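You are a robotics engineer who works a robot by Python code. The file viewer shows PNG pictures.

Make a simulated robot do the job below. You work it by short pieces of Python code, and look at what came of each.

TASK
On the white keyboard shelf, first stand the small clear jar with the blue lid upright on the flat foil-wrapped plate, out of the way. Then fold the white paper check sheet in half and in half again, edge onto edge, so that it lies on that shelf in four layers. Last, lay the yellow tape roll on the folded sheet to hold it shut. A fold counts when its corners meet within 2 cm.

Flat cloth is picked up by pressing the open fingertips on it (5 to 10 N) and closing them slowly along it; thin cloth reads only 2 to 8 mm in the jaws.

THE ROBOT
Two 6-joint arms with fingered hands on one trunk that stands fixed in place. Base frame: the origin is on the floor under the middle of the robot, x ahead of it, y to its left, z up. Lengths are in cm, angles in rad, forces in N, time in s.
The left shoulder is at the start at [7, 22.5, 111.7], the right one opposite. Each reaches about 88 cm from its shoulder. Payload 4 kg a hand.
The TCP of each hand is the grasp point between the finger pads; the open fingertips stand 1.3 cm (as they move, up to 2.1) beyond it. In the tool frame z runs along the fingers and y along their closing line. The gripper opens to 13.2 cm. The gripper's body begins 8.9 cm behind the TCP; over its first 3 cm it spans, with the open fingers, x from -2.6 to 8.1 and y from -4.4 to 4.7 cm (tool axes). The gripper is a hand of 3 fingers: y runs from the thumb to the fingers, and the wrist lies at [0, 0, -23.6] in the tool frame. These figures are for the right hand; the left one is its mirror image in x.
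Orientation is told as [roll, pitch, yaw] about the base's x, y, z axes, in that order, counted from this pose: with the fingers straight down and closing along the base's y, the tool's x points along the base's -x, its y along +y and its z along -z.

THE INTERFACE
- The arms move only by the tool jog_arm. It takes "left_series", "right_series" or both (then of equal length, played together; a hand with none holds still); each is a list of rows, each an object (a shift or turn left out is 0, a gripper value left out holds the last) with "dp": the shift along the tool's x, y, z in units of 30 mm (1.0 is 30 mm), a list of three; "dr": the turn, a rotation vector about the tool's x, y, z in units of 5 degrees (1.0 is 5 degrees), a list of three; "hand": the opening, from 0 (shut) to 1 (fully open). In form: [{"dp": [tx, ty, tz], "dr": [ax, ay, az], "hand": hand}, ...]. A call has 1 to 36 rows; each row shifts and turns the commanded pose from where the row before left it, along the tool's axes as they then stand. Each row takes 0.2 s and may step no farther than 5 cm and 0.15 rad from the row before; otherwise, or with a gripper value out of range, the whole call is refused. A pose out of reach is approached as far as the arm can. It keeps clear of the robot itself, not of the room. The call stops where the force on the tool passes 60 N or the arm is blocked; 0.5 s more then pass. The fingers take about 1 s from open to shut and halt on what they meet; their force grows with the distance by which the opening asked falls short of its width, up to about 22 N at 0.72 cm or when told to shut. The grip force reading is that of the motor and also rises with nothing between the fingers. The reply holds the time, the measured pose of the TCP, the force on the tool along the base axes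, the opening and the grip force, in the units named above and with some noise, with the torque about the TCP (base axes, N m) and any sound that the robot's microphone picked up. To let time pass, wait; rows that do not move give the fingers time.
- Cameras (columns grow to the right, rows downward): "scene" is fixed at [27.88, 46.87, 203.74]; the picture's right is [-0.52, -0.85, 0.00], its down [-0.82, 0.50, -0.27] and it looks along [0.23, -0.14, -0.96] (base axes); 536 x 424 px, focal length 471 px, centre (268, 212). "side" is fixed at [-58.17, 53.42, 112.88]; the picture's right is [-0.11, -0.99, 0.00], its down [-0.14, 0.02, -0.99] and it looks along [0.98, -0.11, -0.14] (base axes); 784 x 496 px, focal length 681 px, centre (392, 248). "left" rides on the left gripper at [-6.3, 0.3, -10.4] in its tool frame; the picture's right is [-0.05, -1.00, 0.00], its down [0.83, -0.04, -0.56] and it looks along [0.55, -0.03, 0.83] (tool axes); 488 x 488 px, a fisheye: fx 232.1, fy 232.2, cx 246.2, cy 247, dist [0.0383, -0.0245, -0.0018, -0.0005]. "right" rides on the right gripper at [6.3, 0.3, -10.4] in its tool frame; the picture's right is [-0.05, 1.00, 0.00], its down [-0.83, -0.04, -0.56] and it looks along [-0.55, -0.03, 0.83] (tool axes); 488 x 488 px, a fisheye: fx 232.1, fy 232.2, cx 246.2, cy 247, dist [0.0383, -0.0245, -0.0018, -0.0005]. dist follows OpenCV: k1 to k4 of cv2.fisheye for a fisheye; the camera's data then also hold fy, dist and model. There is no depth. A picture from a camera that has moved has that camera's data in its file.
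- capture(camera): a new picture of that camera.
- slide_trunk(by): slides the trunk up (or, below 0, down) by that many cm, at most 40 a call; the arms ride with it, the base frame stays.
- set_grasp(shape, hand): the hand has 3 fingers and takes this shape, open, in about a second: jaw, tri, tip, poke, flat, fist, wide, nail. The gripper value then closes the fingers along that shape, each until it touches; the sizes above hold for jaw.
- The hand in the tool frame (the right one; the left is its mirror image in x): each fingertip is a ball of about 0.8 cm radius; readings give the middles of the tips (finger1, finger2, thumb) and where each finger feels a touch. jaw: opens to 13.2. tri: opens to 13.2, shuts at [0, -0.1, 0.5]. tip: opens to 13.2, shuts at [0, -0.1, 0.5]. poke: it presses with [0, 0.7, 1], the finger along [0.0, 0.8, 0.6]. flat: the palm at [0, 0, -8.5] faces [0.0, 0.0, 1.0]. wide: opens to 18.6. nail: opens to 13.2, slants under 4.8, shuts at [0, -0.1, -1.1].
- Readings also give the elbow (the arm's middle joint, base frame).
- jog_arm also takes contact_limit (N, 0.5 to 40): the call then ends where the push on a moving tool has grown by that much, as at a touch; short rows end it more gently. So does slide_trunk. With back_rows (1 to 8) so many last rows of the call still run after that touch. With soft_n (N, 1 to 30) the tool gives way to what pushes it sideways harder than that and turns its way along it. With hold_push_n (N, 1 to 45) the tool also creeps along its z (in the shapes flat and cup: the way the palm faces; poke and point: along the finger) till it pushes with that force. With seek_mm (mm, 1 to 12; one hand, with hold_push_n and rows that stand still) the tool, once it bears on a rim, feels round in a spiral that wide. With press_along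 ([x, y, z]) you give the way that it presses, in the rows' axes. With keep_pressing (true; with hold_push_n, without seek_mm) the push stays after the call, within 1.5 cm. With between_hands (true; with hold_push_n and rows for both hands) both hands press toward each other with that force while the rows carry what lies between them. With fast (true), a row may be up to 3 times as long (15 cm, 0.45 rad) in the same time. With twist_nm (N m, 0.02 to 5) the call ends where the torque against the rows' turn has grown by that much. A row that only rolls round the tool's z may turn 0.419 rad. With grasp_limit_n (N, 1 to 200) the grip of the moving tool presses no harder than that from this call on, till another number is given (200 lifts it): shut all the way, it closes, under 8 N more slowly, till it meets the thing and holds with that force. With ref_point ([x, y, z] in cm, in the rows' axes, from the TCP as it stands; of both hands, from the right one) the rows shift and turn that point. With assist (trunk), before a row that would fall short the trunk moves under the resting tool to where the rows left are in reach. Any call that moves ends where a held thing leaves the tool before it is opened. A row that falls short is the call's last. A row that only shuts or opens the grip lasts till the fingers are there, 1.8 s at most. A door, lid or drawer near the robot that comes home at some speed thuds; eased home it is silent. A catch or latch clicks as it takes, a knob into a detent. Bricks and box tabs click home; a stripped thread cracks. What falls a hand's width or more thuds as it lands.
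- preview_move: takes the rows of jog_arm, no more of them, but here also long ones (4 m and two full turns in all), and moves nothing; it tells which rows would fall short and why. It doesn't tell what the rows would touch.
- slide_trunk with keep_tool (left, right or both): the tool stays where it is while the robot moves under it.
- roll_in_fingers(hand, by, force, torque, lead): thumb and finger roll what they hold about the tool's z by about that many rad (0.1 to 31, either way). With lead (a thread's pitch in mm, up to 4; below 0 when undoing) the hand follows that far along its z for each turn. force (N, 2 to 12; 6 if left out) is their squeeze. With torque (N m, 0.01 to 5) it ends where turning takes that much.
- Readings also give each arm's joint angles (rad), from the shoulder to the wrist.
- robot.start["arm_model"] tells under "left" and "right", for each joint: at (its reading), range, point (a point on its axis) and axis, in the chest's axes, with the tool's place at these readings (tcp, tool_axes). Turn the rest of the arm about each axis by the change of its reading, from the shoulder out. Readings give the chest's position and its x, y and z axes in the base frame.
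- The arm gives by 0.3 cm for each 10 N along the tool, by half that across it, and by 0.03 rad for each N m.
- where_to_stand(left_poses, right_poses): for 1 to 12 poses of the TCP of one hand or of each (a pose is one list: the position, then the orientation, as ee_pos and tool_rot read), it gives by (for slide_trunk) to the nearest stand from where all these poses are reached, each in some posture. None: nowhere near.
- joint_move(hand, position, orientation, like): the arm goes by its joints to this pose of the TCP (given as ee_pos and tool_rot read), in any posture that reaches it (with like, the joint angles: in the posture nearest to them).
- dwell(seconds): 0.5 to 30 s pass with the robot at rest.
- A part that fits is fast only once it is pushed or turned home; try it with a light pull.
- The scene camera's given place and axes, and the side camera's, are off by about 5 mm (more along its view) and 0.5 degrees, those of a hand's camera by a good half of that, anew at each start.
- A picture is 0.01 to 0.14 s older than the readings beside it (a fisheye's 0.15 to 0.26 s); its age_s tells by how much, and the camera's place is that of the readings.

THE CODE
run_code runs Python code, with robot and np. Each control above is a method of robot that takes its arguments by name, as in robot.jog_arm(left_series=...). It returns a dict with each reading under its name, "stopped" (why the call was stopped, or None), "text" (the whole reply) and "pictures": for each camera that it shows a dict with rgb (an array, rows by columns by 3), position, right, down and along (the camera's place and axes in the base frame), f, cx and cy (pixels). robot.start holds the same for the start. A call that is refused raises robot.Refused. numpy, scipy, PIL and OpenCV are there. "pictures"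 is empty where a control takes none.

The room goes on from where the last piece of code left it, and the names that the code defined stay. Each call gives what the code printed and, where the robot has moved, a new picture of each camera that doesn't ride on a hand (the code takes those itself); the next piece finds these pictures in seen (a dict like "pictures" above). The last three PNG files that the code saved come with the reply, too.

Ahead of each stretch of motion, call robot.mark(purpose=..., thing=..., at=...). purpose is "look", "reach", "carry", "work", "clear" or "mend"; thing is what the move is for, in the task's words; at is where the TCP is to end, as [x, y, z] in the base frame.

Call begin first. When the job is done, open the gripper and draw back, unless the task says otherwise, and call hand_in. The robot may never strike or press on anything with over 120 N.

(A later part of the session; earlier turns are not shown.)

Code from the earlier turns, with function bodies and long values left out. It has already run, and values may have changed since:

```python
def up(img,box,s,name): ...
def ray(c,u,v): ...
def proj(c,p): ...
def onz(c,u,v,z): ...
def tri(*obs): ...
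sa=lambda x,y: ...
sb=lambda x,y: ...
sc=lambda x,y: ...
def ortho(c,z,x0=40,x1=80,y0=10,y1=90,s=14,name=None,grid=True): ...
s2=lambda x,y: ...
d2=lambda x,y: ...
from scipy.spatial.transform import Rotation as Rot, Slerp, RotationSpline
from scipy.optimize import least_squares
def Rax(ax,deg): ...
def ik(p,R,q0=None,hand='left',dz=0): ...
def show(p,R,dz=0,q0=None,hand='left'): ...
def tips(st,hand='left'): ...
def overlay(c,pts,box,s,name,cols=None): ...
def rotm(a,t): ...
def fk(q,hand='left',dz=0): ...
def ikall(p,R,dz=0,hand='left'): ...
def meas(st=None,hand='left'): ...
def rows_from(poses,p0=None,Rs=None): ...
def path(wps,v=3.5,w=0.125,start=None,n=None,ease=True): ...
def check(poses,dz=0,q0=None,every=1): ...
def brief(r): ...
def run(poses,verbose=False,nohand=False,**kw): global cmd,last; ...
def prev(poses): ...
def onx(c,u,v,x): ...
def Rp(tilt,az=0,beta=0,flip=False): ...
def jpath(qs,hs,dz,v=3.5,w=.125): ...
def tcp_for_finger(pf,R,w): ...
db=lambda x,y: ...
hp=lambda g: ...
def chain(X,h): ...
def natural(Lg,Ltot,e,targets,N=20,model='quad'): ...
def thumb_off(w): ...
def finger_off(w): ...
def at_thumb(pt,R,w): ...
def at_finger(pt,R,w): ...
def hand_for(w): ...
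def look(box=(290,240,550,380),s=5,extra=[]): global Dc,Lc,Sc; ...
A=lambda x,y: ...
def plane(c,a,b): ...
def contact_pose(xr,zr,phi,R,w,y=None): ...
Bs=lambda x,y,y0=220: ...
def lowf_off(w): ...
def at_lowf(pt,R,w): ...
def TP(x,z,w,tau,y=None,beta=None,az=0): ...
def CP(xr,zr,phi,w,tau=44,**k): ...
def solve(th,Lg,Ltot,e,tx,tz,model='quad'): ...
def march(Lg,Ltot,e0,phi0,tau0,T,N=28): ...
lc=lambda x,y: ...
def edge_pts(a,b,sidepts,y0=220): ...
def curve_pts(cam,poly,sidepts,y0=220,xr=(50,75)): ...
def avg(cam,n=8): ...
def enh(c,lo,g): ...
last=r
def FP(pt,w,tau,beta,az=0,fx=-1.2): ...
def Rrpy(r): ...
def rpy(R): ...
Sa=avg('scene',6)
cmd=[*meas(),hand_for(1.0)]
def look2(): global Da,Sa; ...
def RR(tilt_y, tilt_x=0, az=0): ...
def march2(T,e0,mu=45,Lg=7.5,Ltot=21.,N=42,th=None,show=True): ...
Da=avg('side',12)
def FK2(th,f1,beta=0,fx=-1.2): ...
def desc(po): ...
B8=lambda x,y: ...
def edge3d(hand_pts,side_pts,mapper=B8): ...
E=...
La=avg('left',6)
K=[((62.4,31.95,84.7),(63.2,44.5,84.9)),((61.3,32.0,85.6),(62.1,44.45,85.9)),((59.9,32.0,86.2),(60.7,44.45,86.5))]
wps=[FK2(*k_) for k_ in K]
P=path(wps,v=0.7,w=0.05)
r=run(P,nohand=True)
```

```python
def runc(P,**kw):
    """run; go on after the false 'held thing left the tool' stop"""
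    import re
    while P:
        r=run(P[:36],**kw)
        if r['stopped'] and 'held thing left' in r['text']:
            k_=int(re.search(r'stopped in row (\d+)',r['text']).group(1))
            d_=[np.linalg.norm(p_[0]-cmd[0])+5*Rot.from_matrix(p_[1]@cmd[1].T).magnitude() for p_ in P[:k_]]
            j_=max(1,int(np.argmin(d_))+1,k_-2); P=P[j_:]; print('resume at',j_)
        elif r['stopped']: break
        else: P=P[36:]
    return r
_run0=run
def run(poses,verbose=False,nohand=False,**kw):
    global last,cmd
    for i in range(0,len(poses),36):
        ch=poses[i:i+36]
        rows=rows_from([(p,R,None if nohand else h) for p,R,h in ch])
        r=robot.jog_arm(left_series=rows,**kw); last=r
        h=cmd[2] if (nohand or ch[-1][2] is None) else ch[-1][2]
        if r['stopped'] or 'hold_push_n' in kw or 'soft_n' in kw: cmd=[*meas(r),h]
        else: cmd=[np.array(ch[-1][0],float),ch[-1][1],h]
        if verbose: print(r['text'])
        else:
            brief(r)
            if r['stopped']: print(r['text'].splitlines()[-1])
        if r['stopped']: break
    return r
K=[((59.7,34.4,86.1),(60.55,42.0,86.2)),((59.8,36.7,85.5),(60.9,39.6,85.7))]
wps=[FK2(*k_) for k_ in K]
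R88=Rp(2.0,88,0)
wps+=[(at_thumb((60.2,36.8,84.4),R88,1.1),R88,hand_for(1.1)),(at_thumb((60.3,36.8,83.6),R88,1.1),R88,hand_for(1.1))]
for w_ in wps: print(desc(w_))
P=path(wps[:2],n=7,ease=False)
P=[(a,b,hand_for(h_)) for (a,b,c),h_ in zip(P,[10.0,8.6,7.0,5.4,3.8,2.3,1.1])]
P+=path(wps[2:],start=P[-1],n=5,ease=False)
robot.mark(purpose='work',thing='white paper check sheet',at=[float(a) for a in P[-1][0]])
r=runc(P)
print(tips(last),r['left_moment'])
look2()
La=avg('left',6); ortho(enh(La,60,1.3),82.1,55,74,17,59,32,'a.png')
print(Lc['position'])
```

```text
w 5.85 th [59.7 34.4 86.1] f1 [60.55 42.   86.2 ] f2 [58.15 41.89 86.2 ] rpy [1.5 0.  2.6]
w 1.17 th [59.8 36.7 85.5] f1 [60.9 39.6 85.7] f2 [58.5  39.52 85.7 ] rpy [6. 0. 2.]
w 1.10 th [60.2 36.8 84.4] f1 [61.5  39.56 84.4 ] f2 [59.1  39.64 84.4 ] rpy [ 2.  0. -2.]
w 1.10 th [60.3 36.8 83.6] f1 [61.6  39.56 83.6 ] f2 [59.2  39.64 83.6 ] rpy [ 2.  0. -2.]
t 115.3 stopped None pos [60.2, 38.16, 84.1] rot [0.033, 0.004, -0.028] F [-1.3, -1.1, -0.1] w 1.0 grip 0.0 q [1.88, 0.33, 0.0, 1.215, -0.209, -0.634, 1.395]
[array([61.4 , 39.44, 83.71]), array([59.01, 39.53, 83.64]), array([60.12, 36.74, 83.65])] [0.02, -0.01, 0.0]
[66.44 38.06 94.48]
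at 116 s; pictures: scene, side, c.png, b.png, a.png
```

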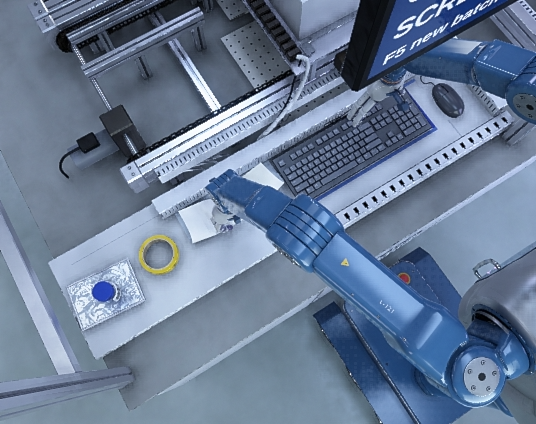

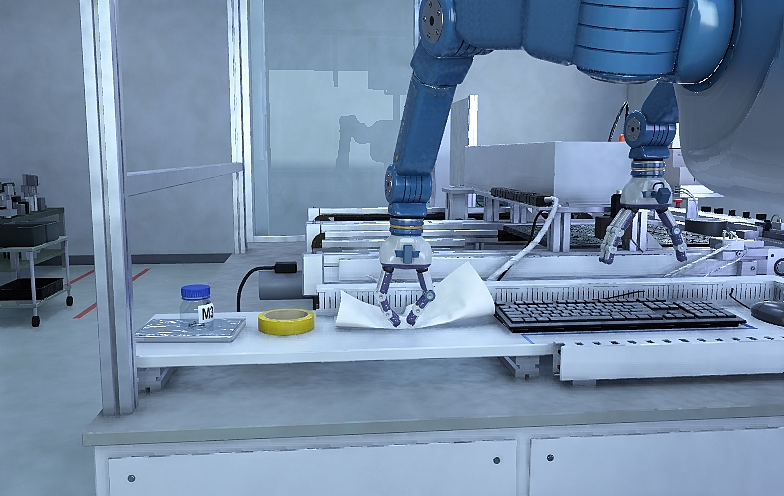

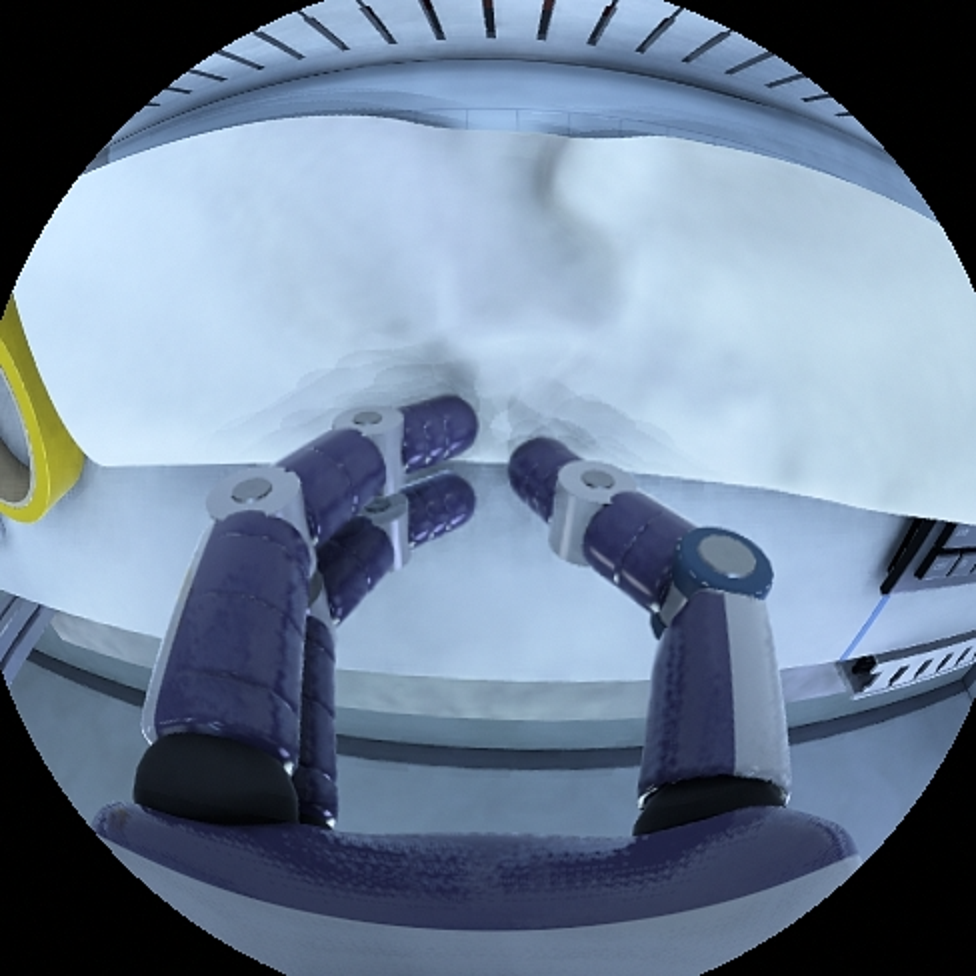

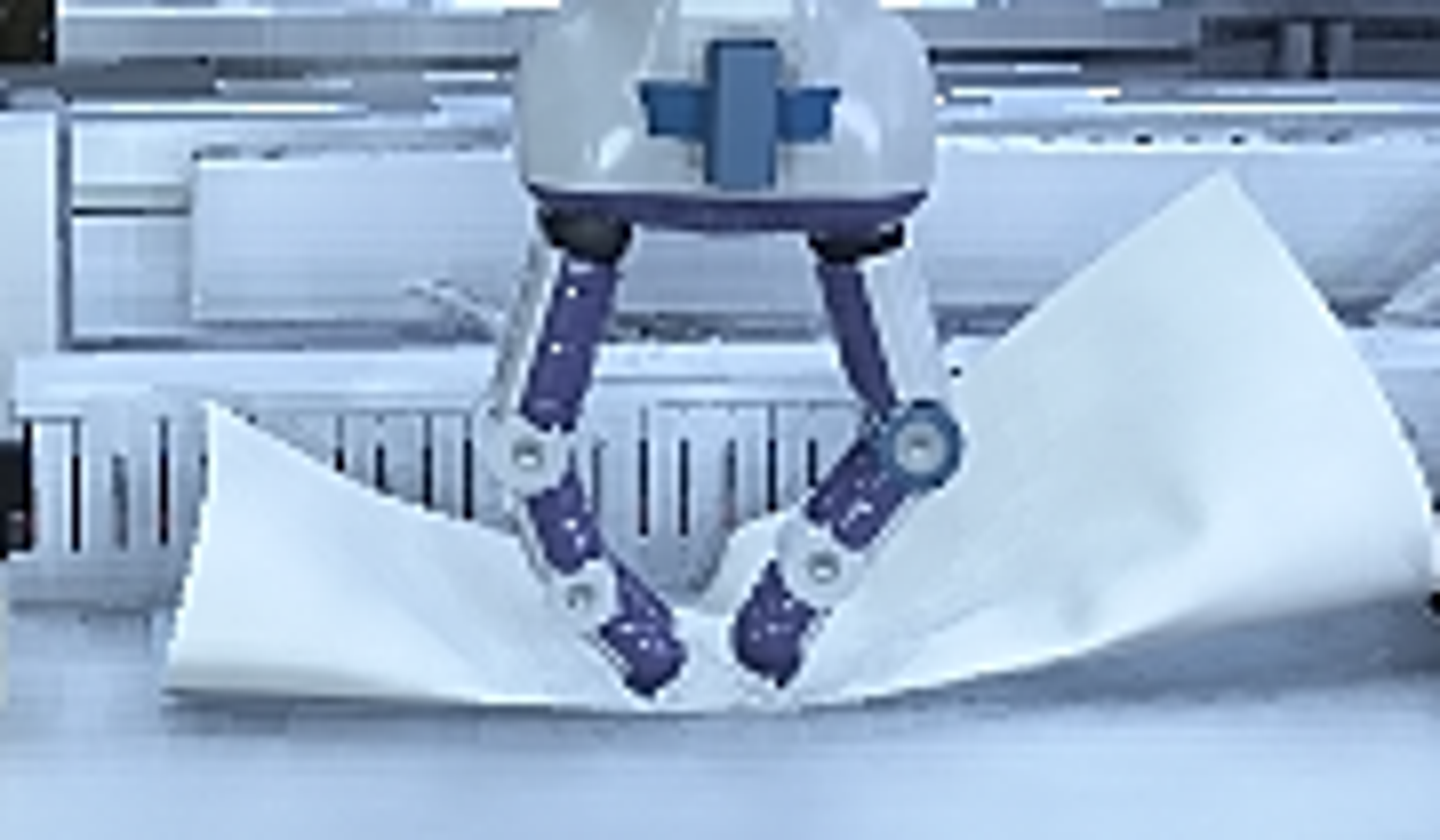

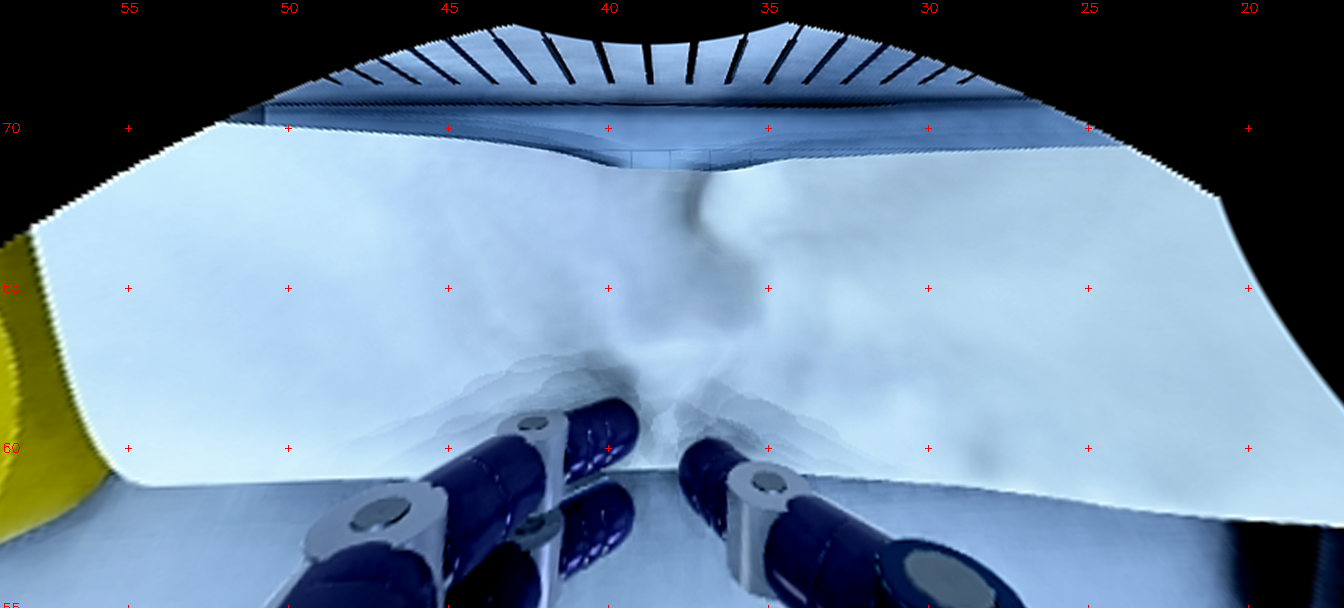

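```python
def HS(holder,pt,w_,dl,az_=88,beta=0):
    """holder 'f1','f2' or 'th' at pt; the sliding digit stands dl higher"""
    fo=np.array([1.2 if holder=='f2' else -1.2 if holder=='f1' else 0,w_/2+.78,.5]); to=thumb_off(w_)+[0,0,.02]
    ho,so=(to,fo) if holder=='th' else (fo,to)
    tau=least_squares(lambda a:[(Rp(a[0],az_,beta)@(so-ho))[2]-dl],[0.]).x[0]
    R_=Rp(tau,az_,beta); return (np.array(pt,float)-R_@ho,R_,hand_for(w_))
P=[HS('f1',(61.55,39.55,83.4),1.1,.04),HS('f1',(61.55,39.55,83.15),1.1,.08),HS('f1',(61.55,39.55,83.05),1.1,.1)]
robot.mark(purpose='work',thing='white paper check sheet',at=[61,38,83.6])
r=run(P,nohand=True); print(tips(last),r['left_moment'])
P=[HS('f1',(61.55,39.55,83.05),1.1,.1)]*2+[HS('f1',(61.55,39.55+.8*i/5,83.05),1.1+3.5*i/5,.12) for i in range(1,6)]
for p_ in P[::3]: print(desc(p_))
r=run(P,hold_push_n=5.5); print(tips(last),r['left_moment'])
def look3():
    global La
    look2(); La=avg('left',4); ortho(enh(La,60,1.3),82.1,55,74,17,59,32,'a.png'); print('cam',Lc['position'])
look3()
```

```text
t 116.9 stopped None pos [60.29, 38.47, 83.57] rot [0.002, -0.001, -0.027] F [0.8, -0.2, -0.5] w 1.1 grip 0.1 q [1.862, 0.346, 0.0, 1.194, -0.154, -0.637, 1.333]
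[array([61.5 , 39.74, 83.14]), array([59.1 , 39.82, 83.06]), array([60.28, 37.15, 83.12])] [-0.03, 0.0, 0.0]
w 1.10 th [60.25 36.79 83.17] f1 [61.55 39.55 83.07] f2 [59.15 39.63 83.07] rpy [ 0.  0. -2.]
w 2.50 th [60.2  35.72 83.19] f1 [61.55 39.87 83.07] f2 [59.15 39.95 83.07] rpy [-0.3  0.  -2. ]
w 4.60 th [60.13 34.1  83.19] f1 [61.55 40.35 83.07] f2 [59.15 40.43 83.07] rpy [-0.2  0.  -2. ]
t 118.8 stopped None pos [60.25, 37.31, 83.29] rot [0.0, -0.004, -0.03] F [-0.6, 1.0, 3.1] w 4.43 grip 19.4 q [1.862, 0.326, 0.0, 1.206, -0.147, -0.623, 1.346]
[array([61.49, 40.2 , 82.82]), array([59.07, 40.06, 82.86]), array([60.12, 34.51, 83.08])] [0.05, -0.02, 0.01]
cam [66.4  37.34 93.63]
at 121 s; pictures: scene, side, c.png, b.png, a.png
```

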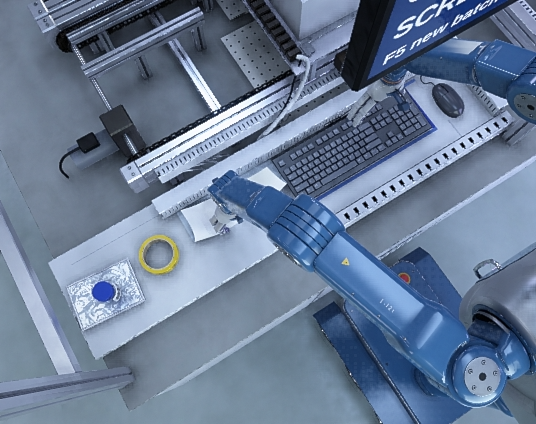

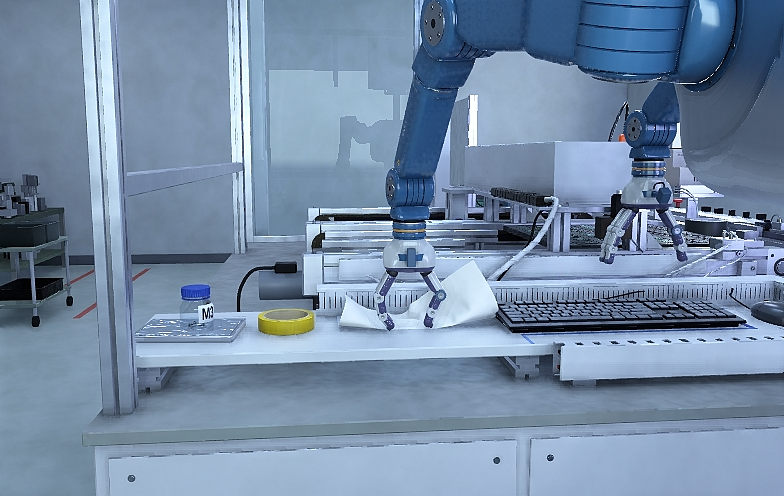

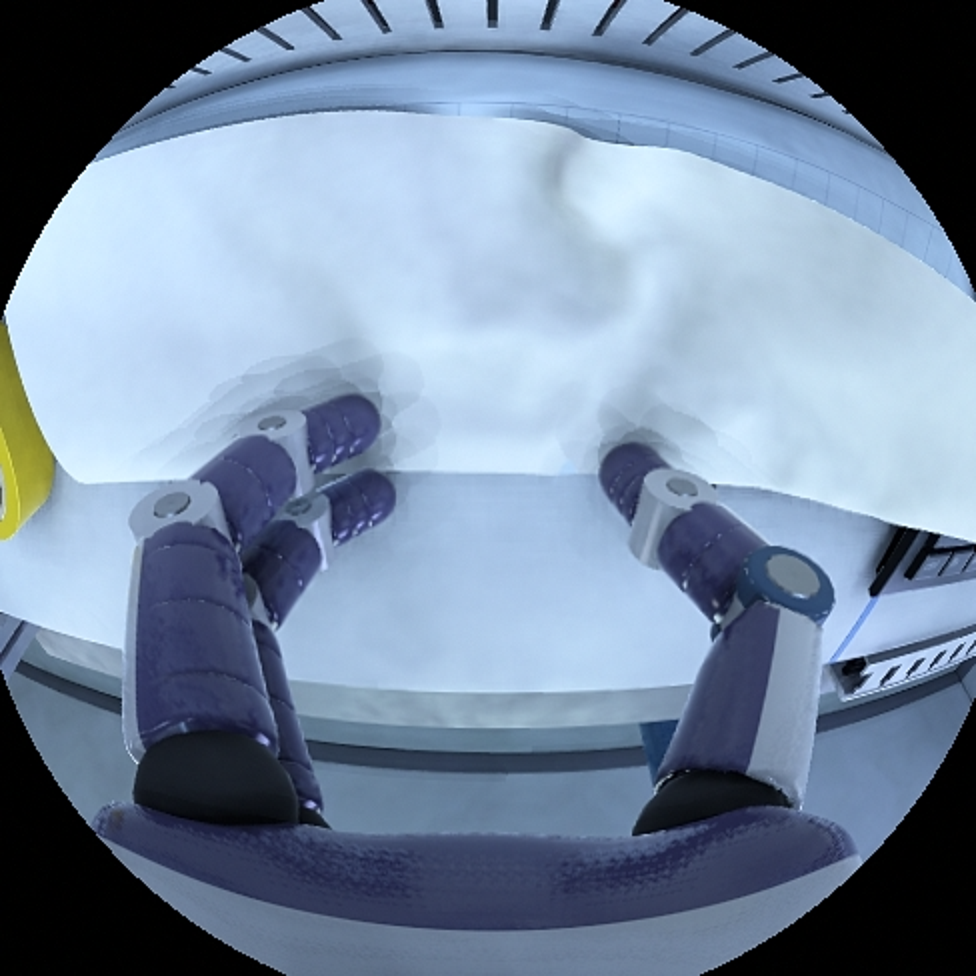

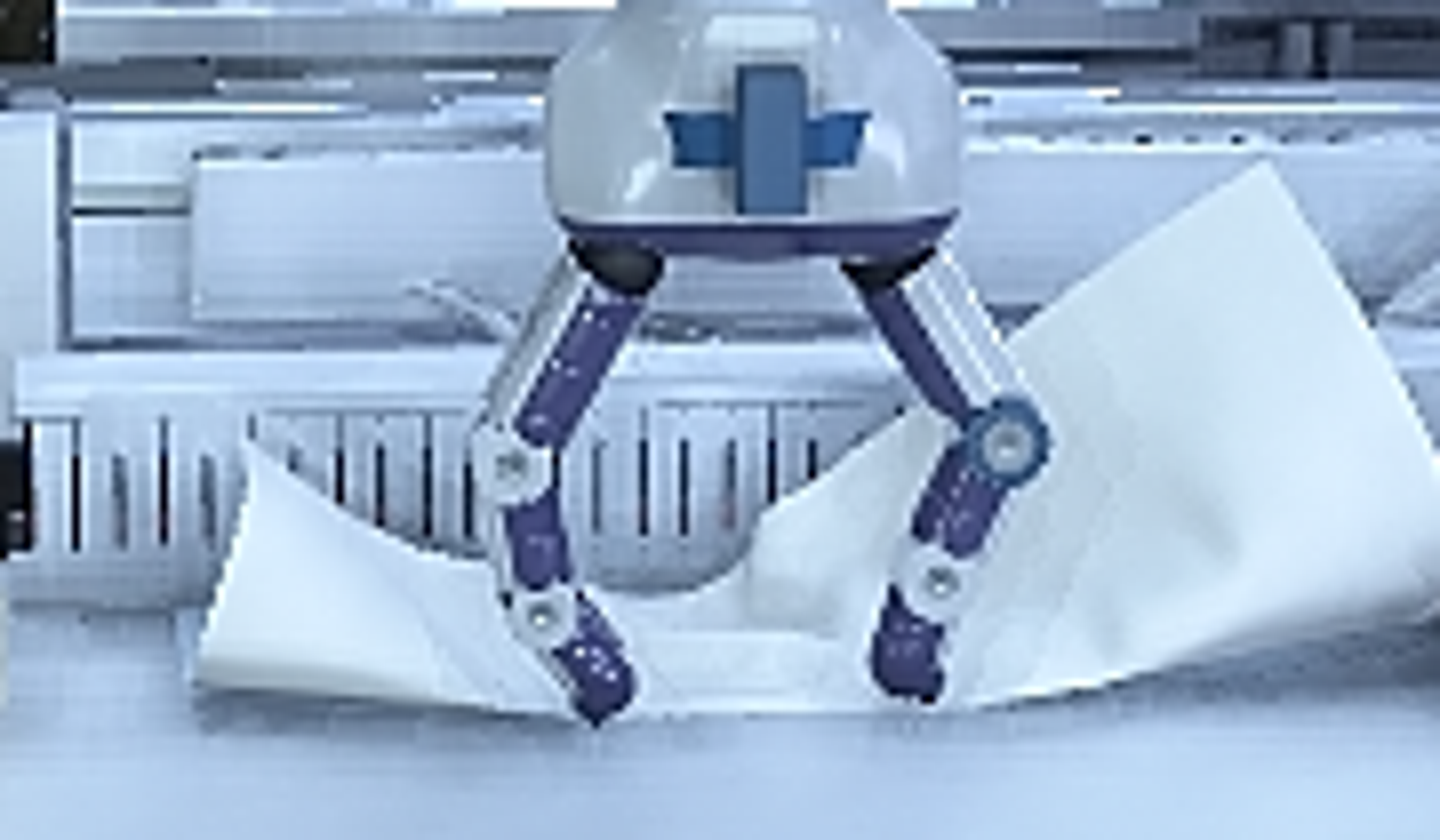

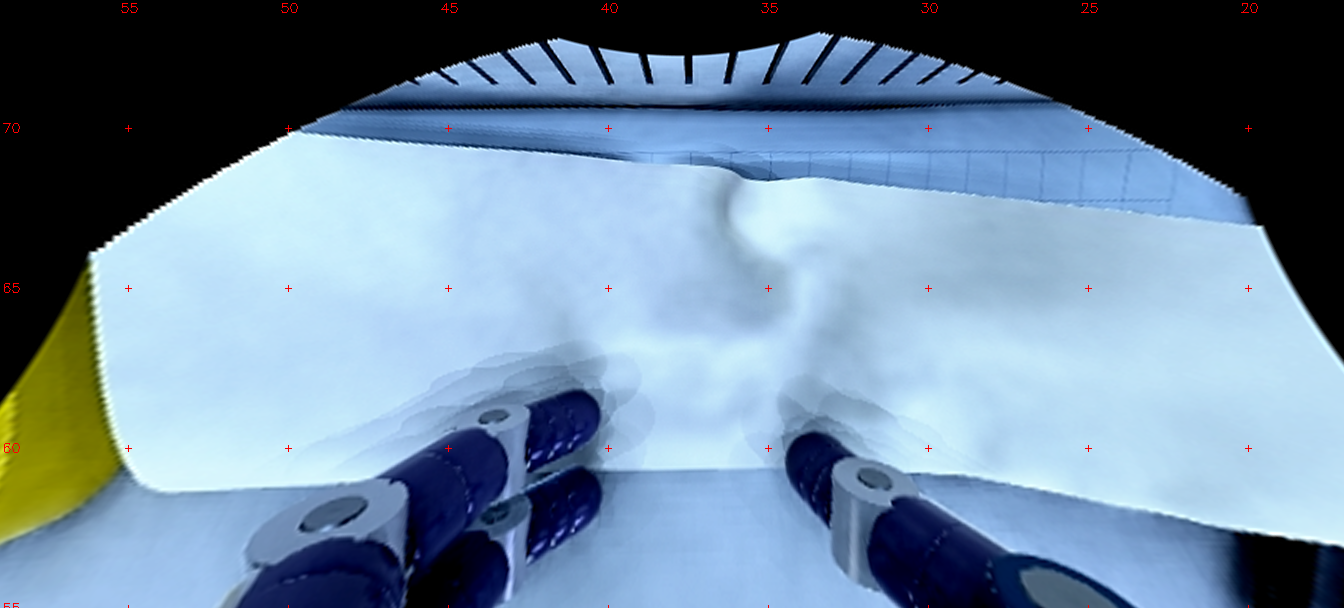

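```python
print(last['text'])
print({k_:v_ for k_,v_ in last.items() if 'touch' in k_})
ortho(Sa,82.1,50,76,12,62,24,'a.png')
overlay(Da,[],(420,255,530,340),10,'b.png')
```

```text
time: 118.8
left_ee_pos: [60.25, 37.31, 83.29]
left_tool_rot: [0.0, -0.004, -0.03]
left_force: [-0.6, 1.0, 3.1]
left_moment: [0.05, -0.02, 0.01]
left_gripper_width: 4.43
left_grasp_force: 19.4
left_shape: jaw
left_fingertips: [[-1.15, 2.93, 0.47], [1.26, 2.71, 0.42], [0.05, -2.8, 0.21]]
left_joint angles: [1.862, 0.326, 0.0, 1.206, -0.147, -0.623, 1.346]
left_elbow: [37.24, 32.78, 131.64]
right_ee_pos: [64.06, -8.29, 93.94]
right_tool_rot: [-0.008, -0.001, -0.013]
right_force: [0.5, -1.1, 0.1]
right_moment: [0.02, 0.02, 0.01]
right_gripper_width: 13.2
right_grasp_force: 0.1
right_shape: jaw
right_fingertips: [[1.19, 7.37, 0.55], [-1.25, 7.39, 0.52], [-0.05, -7.51, 0.43]]
right_joint angles: [2.025, -0.302, 0.0, 1.129, 0.155, -0.867, -1.384]
right_elbow: [36.02, -12.98, 136.62]
left joints allow a turn about the tool's z of: [4.189, -1.571]
trunk travel left (down, up): [-79.1, 4.9]
chest position: [2.3, 0.03, 125.69]
chest axes: [[0.9998, 0.0, -0.0186], [0.0, 1.0, 0.0002], [0.0186, -0.0002, 0.9998]]
{}
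at 121 s; pictures: a.png, b.png
```

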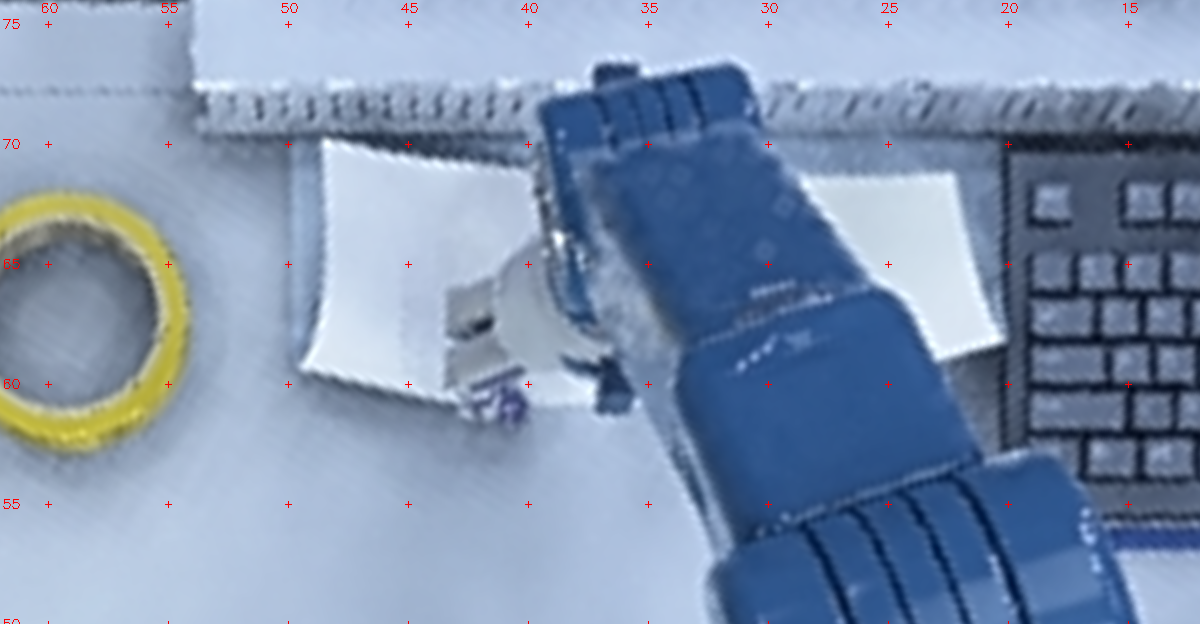

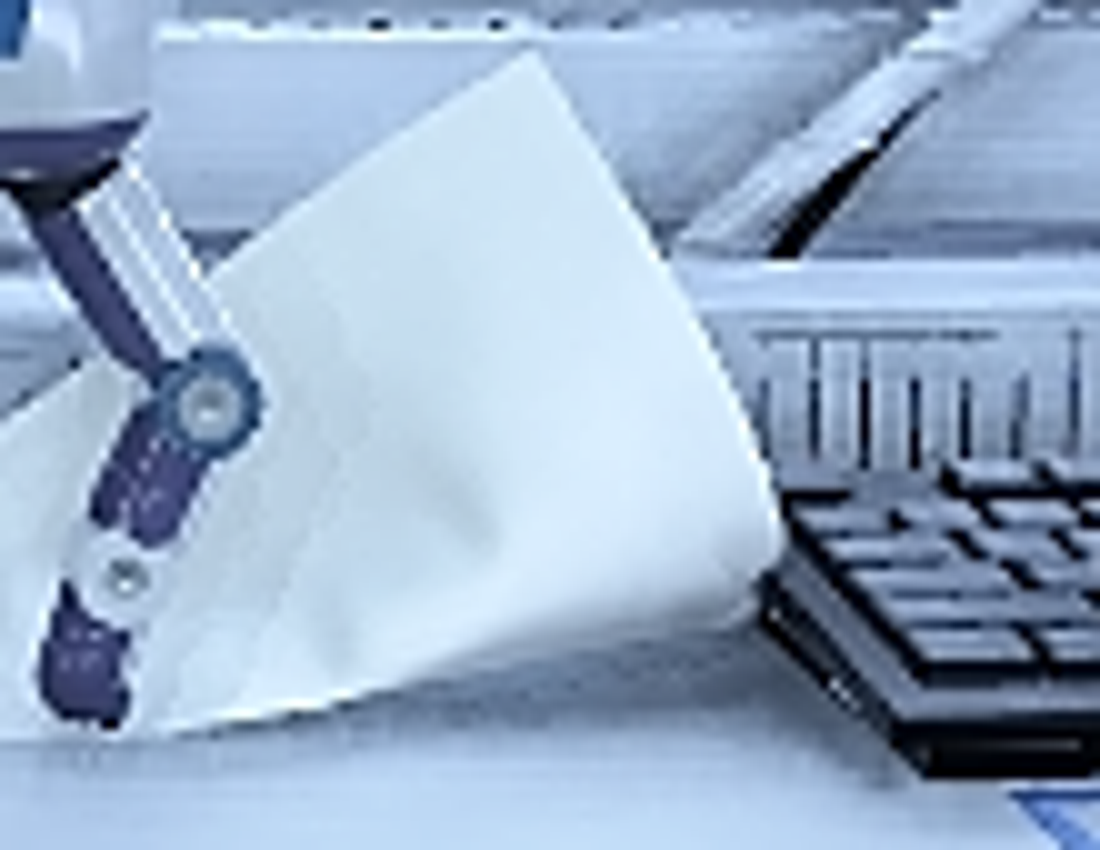

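```python
print(onx(*B8(925,702),60.12),onx(*B8(597,725),59.07))
def HS(holder,pt,w_,dl,az_=88,beta=0,fx=1.2):
    """holder 'f' (finger at tool x fx) or 'th' at pt; the other of the two stands dl higher"""
    fo=np.array([fx,w_/2+.78,.5]); to=thumb_off(w_)+[0,0,.02]
    ho,so=(to,fo) if holder=='th' else (fo,to)
    tau=least_squares(lambda a:[(Rp(a[0],az_,beta)@(so-ho))[2]-dl],[0.]).x[0]
    R_=Rp(tau,az_,beta); return (np.array(pt,float)-R_@ho,R_,hand_for(w_))
cmd[1]=Rp(0,88,0); cmd[2]=hand_for(4.6)
th0=cmd[0]+cmd[1]@(thumb_off(4.6)+[0,0,.02]); print('thumb cmd',th0)
P=[]
for i,f_ in enumerate([.15,.5,.85,1]):
    P.append(HS('th',th0+[0,2.4*f_,0],4.6,-.1+.2*f_,88,-4*f_))
for i in range(1,8):
    w_=4.6+0.62*i; P.append(HS('th',th0+[0,2.4,0],w_,.03+.011*(w_+1.7),88-.1*i,-4))
for p_ in P[::3]+P[-1:]: print(desc(p_))
robot.mark(purpose='work',thing='white paper check sheet',at=[float(a) for a in P[-1][0]])
r=run(P,hold_push_n=7); print(tips(last),r['left_moment'],r['left_fingertips'])
look3()
```

```text
[60.12 32.96 81.74] [59.07 40.52 81.71]
thumb cmd [60.14 34.09 82.89]
w 4.60 th [60.14 34.45 82.91] f1 [61.56 40.71 82.87] f2 [59.16 40.79 82.84] rpy [ 0.4 -0.6 -2. ]
w 4.60 th [60.14 36.49 82.91] f1 [61.56 42.74 83.18] f2 [59.17 42.83 83.01] rpy [ 2.6 -4.  -2.2]
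w 6.46 th [60.14 36.49 82.91] f1 [61.67 44.59 83.2 ] f2 [59.27 44.69 83.03] rpy [ 2.1 -4.  -2.4]
w 8.32 th [60.14 36.49 82.91] f1 [61.79 46.44 83.22] f2 [59.4  46.56 83.05] rpy [ 1.9 -4.  -2.7]
w 8.94 th [60.14 36.49 82.91] f1 [61.84 47.06 83.22] f2 [59.45 47.18 83.06] rpy [ 1.8 -4.  -2.8]
t 123.3 stopped None pos [60.37, 41.82, 83.27] rot [0.018, -0.075, -0.046] F [0.3, 0.7, 6.4] w 9.45 grip 2.6 q [1.873, 0.424, 0.0, 1.216, -0.194, -0.548, 1.276]
[array([61.93, 47.  , 82.93]), array([59.42, 47.84, 82.85]), array([60.08, 35.62, 82.92])] [-0.34, 0.0, 0.04] [[-1.29, 5.24, 0.53], [1.25, 5.96, 0.43], [0.03, -6.21, 0.24]]
cam [65.77 41.54 94.03]
at 124 s; pictures: scene, side, c.png, b.png, a.png
```

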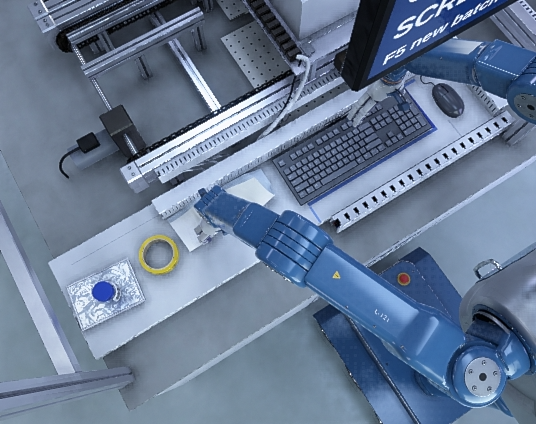

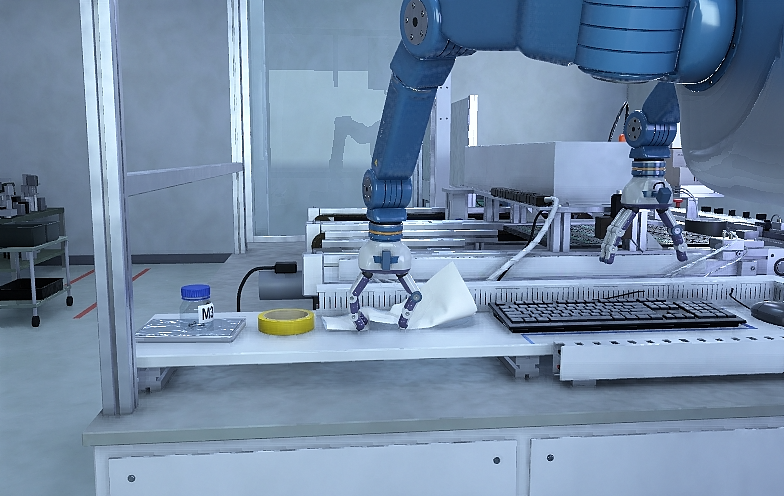

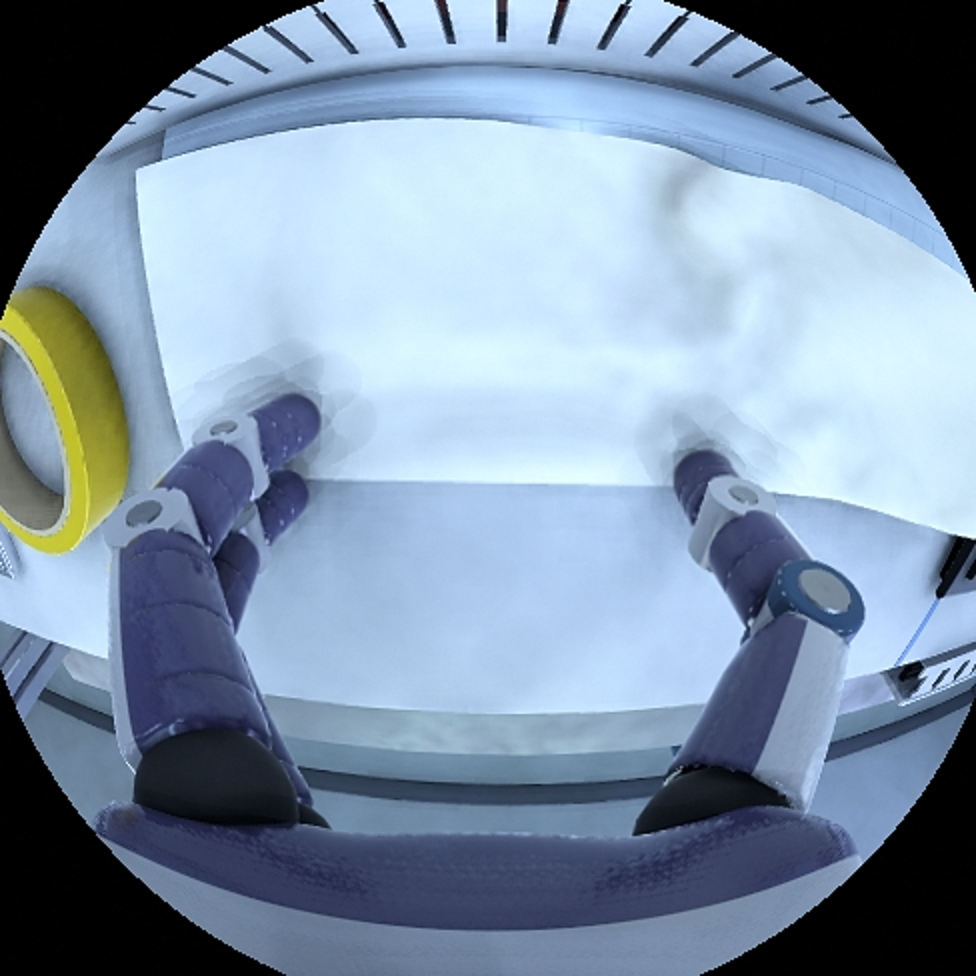

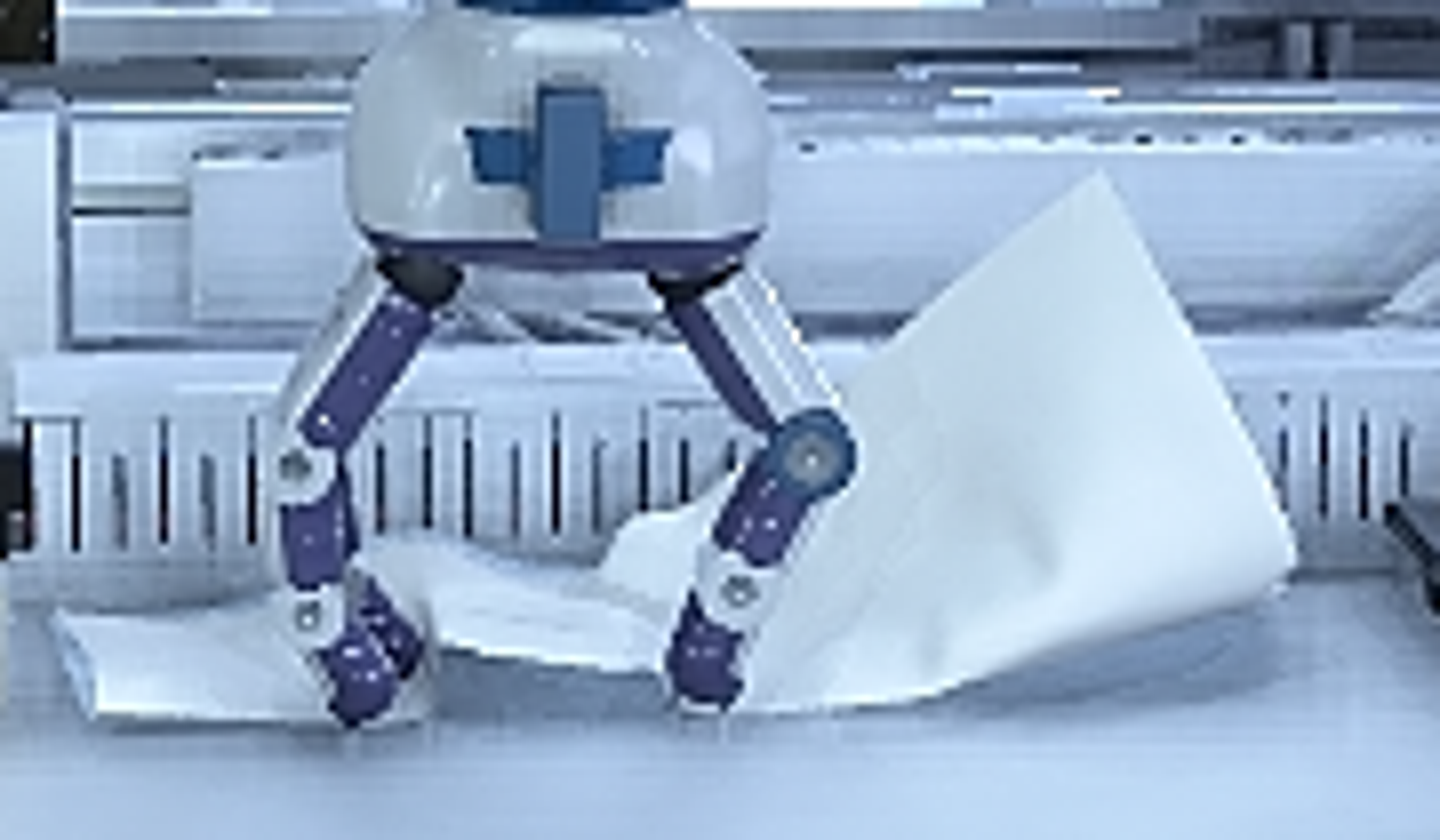

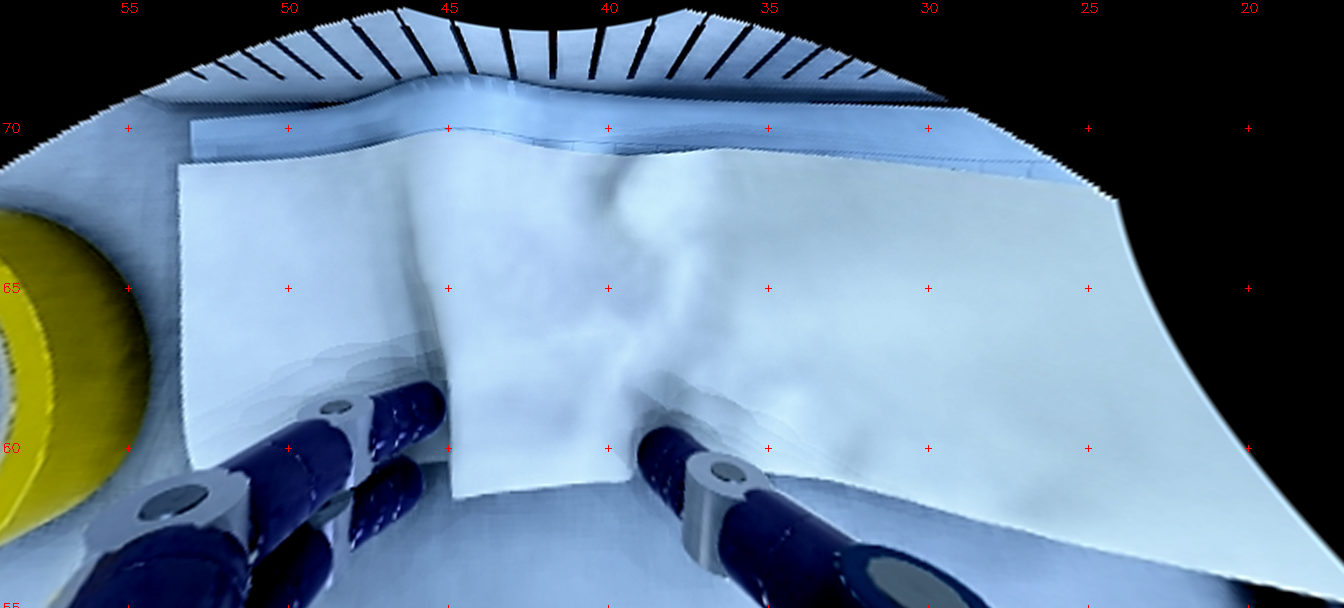

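```python
c_=robot.capture(camera='left'); print(c_['text'][:900])
look3()
c_=robot.capture(camera='left'); print(c_['text'][:900])
```

```text
taken
cam [65.76 41.69 94.2 ]
taken
at 124 s; pictures: c.png, b.png, a.png
```

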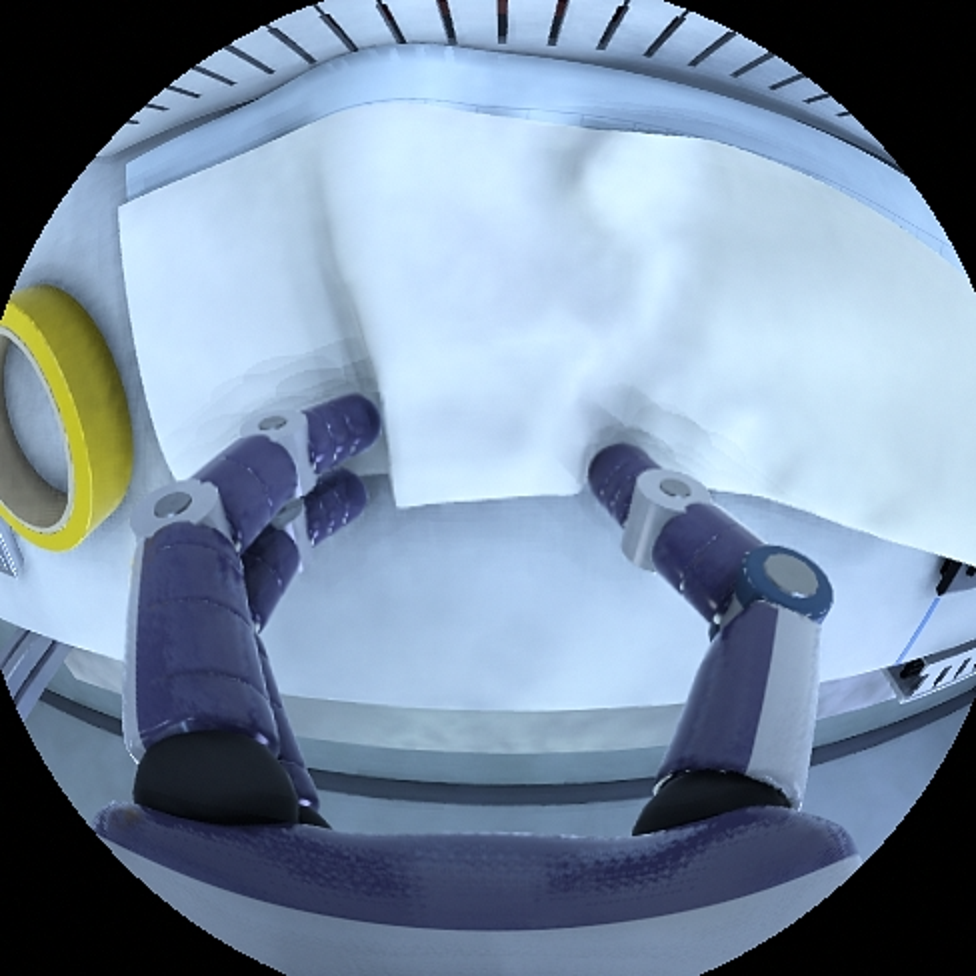

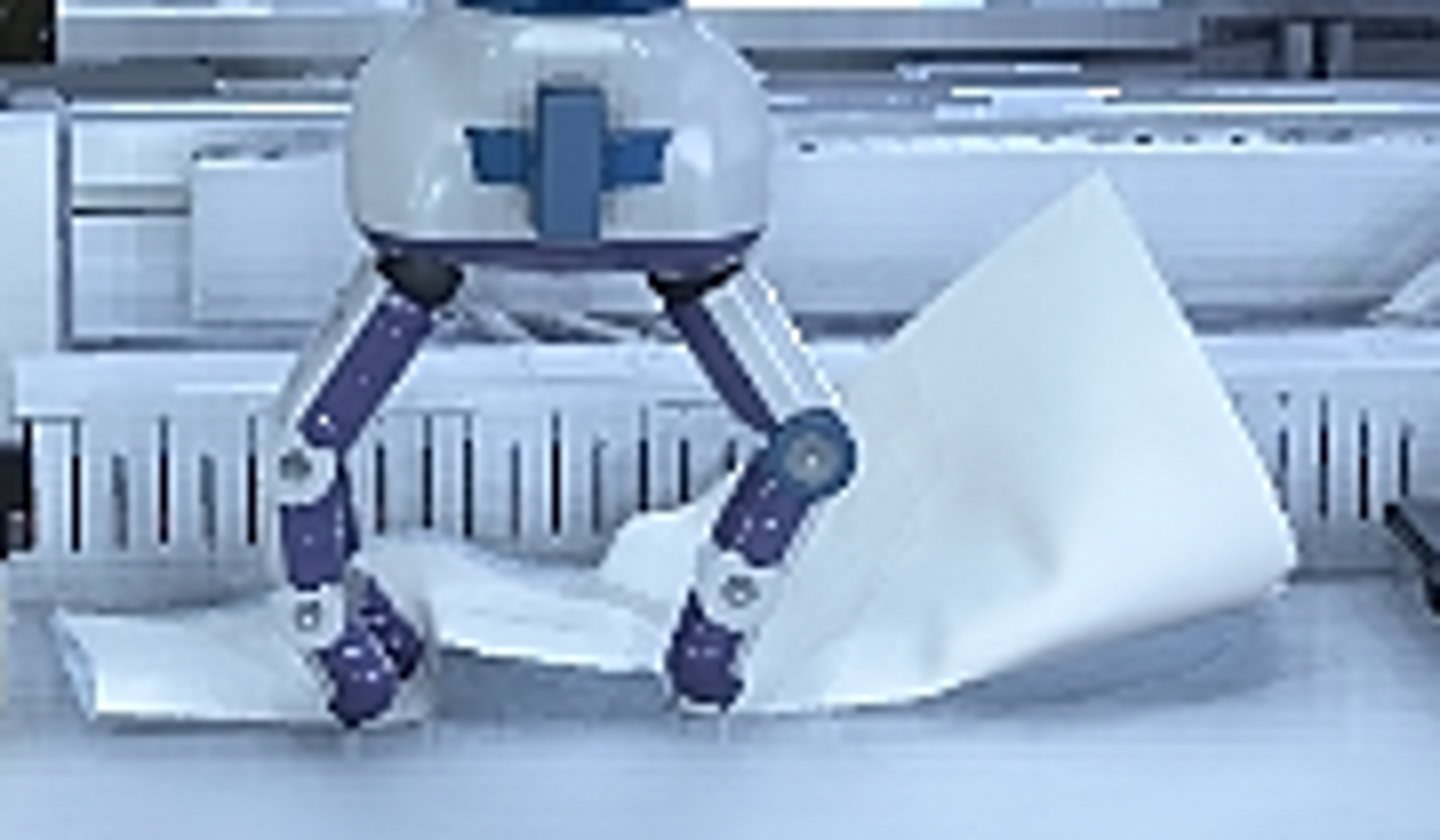

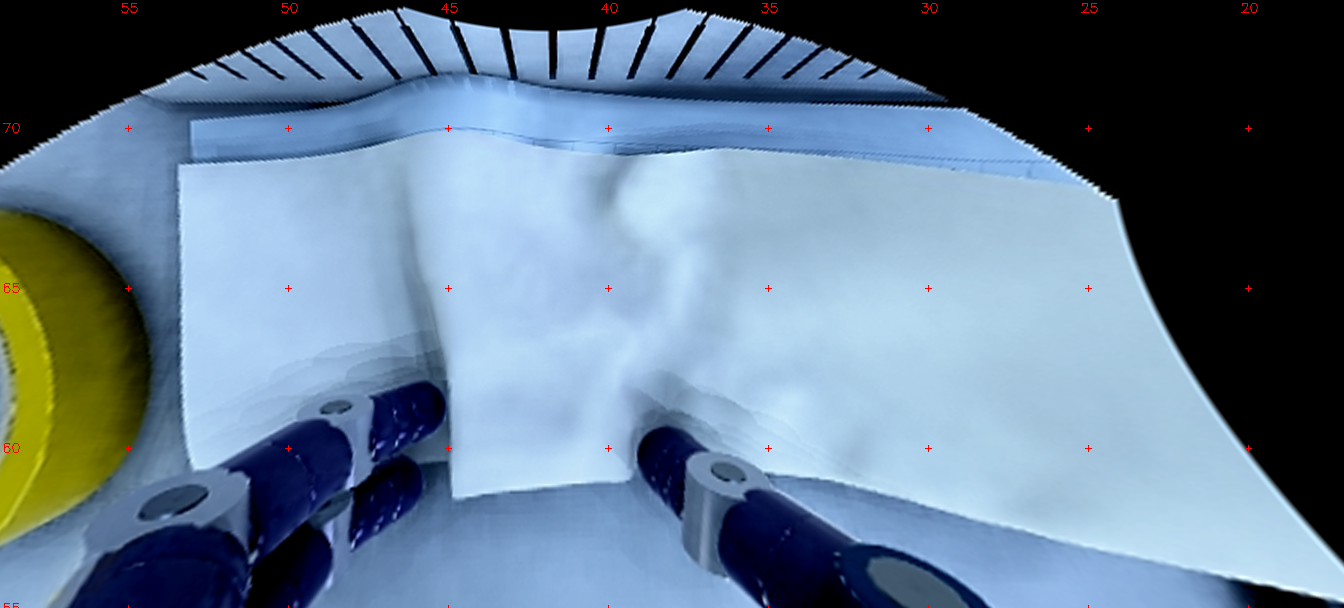

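```python
cmd[1]=P[-1][1]; cmd[2]=hand_for(8.94)
cmd[0]=np.array([P[-1][0][0],P[-1][0][1],cmd[0][2]])
th0=cmd[0]+cmd[1]@(thumb_off(8.94)+[0,0,.02]); print('thumb cmd',th0)
P=[HS('th',th0,w_,.03+.011*(w_+1.7),87.3,-4) for w_ in [9.6,10.0,10.4]]
for w_ in [11.0,11.6,12.2,12.7,13.2]: P.append(HS('th',th0,w_,.05+.011*(w_+1.7),87.2,-4))
for p_ in P[::3]+P[-1:]: print(desc(p_))
robot.mark(purpose='mend',thing='white paper check sheet',at=[float(a) for a in P[-1][0]])
r=run(P,hold_push_n=6,grasp_limit_n=1.5); print(tips(last),r['left_moment'],r['left_fingertips'])
cmd[1]=P[-1][1]; cmd[0]=np.array([P[-1][0][0],P[-1][0][1],cmd[0][2]])
look3()
```

```text
thumb cmd [60.14 36.49 82.7 ]
w 9.60 th [60.14 36.49 82.72] f1 [61.87 47.72 83.05] f2 [59.48 47.84 82.88] rpy [ 1.7 -4.  -2.8]
w 11.00 th [60.14 36.49 82.72] f1 [61.96 49.11 83.08] f2 [59.57 49.23 82.91] rpy [ 1.7 -4.  -2.9]
w 12.70 th [60.14 36.49 82.72] f1 [62.04 50.81 83.1 ] f2 [59.65 50.93 82.93] rpy [ 1.6 -4.  -2.9]
w 13.20 th [60.14 36.49 82.72] f1 [62.07 51.31 83.1 ] f2 [59.68 51.43 82.94] rpy [ 1.5 -4.  -2.9]
t 126.6 stopped None pos [60.39, 43.95, 83.31] rot [0.017, -0.073, -0.045] F [-0.2, -1.3, 4.4] w 13.2 grip 0.0 q [1.855, 0.459, 0.0, 1.164, -0.18, -0.579, 1.222]
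[array([62.02, 51.23, 82.87]), array([59.55, 51.39, 82.95]), array([60.05, 36.1 , 82.92])] [-0.37, 0.0, 0.03] [[-1.26, 7.34, 0.66], [1.2, 7.39, 0.4], [0.02, -7.86, 0.26]]
cam [65.83 43.63 94.12]
at 127 s; pictures: scene, side, c.png, b.png, a.png
```

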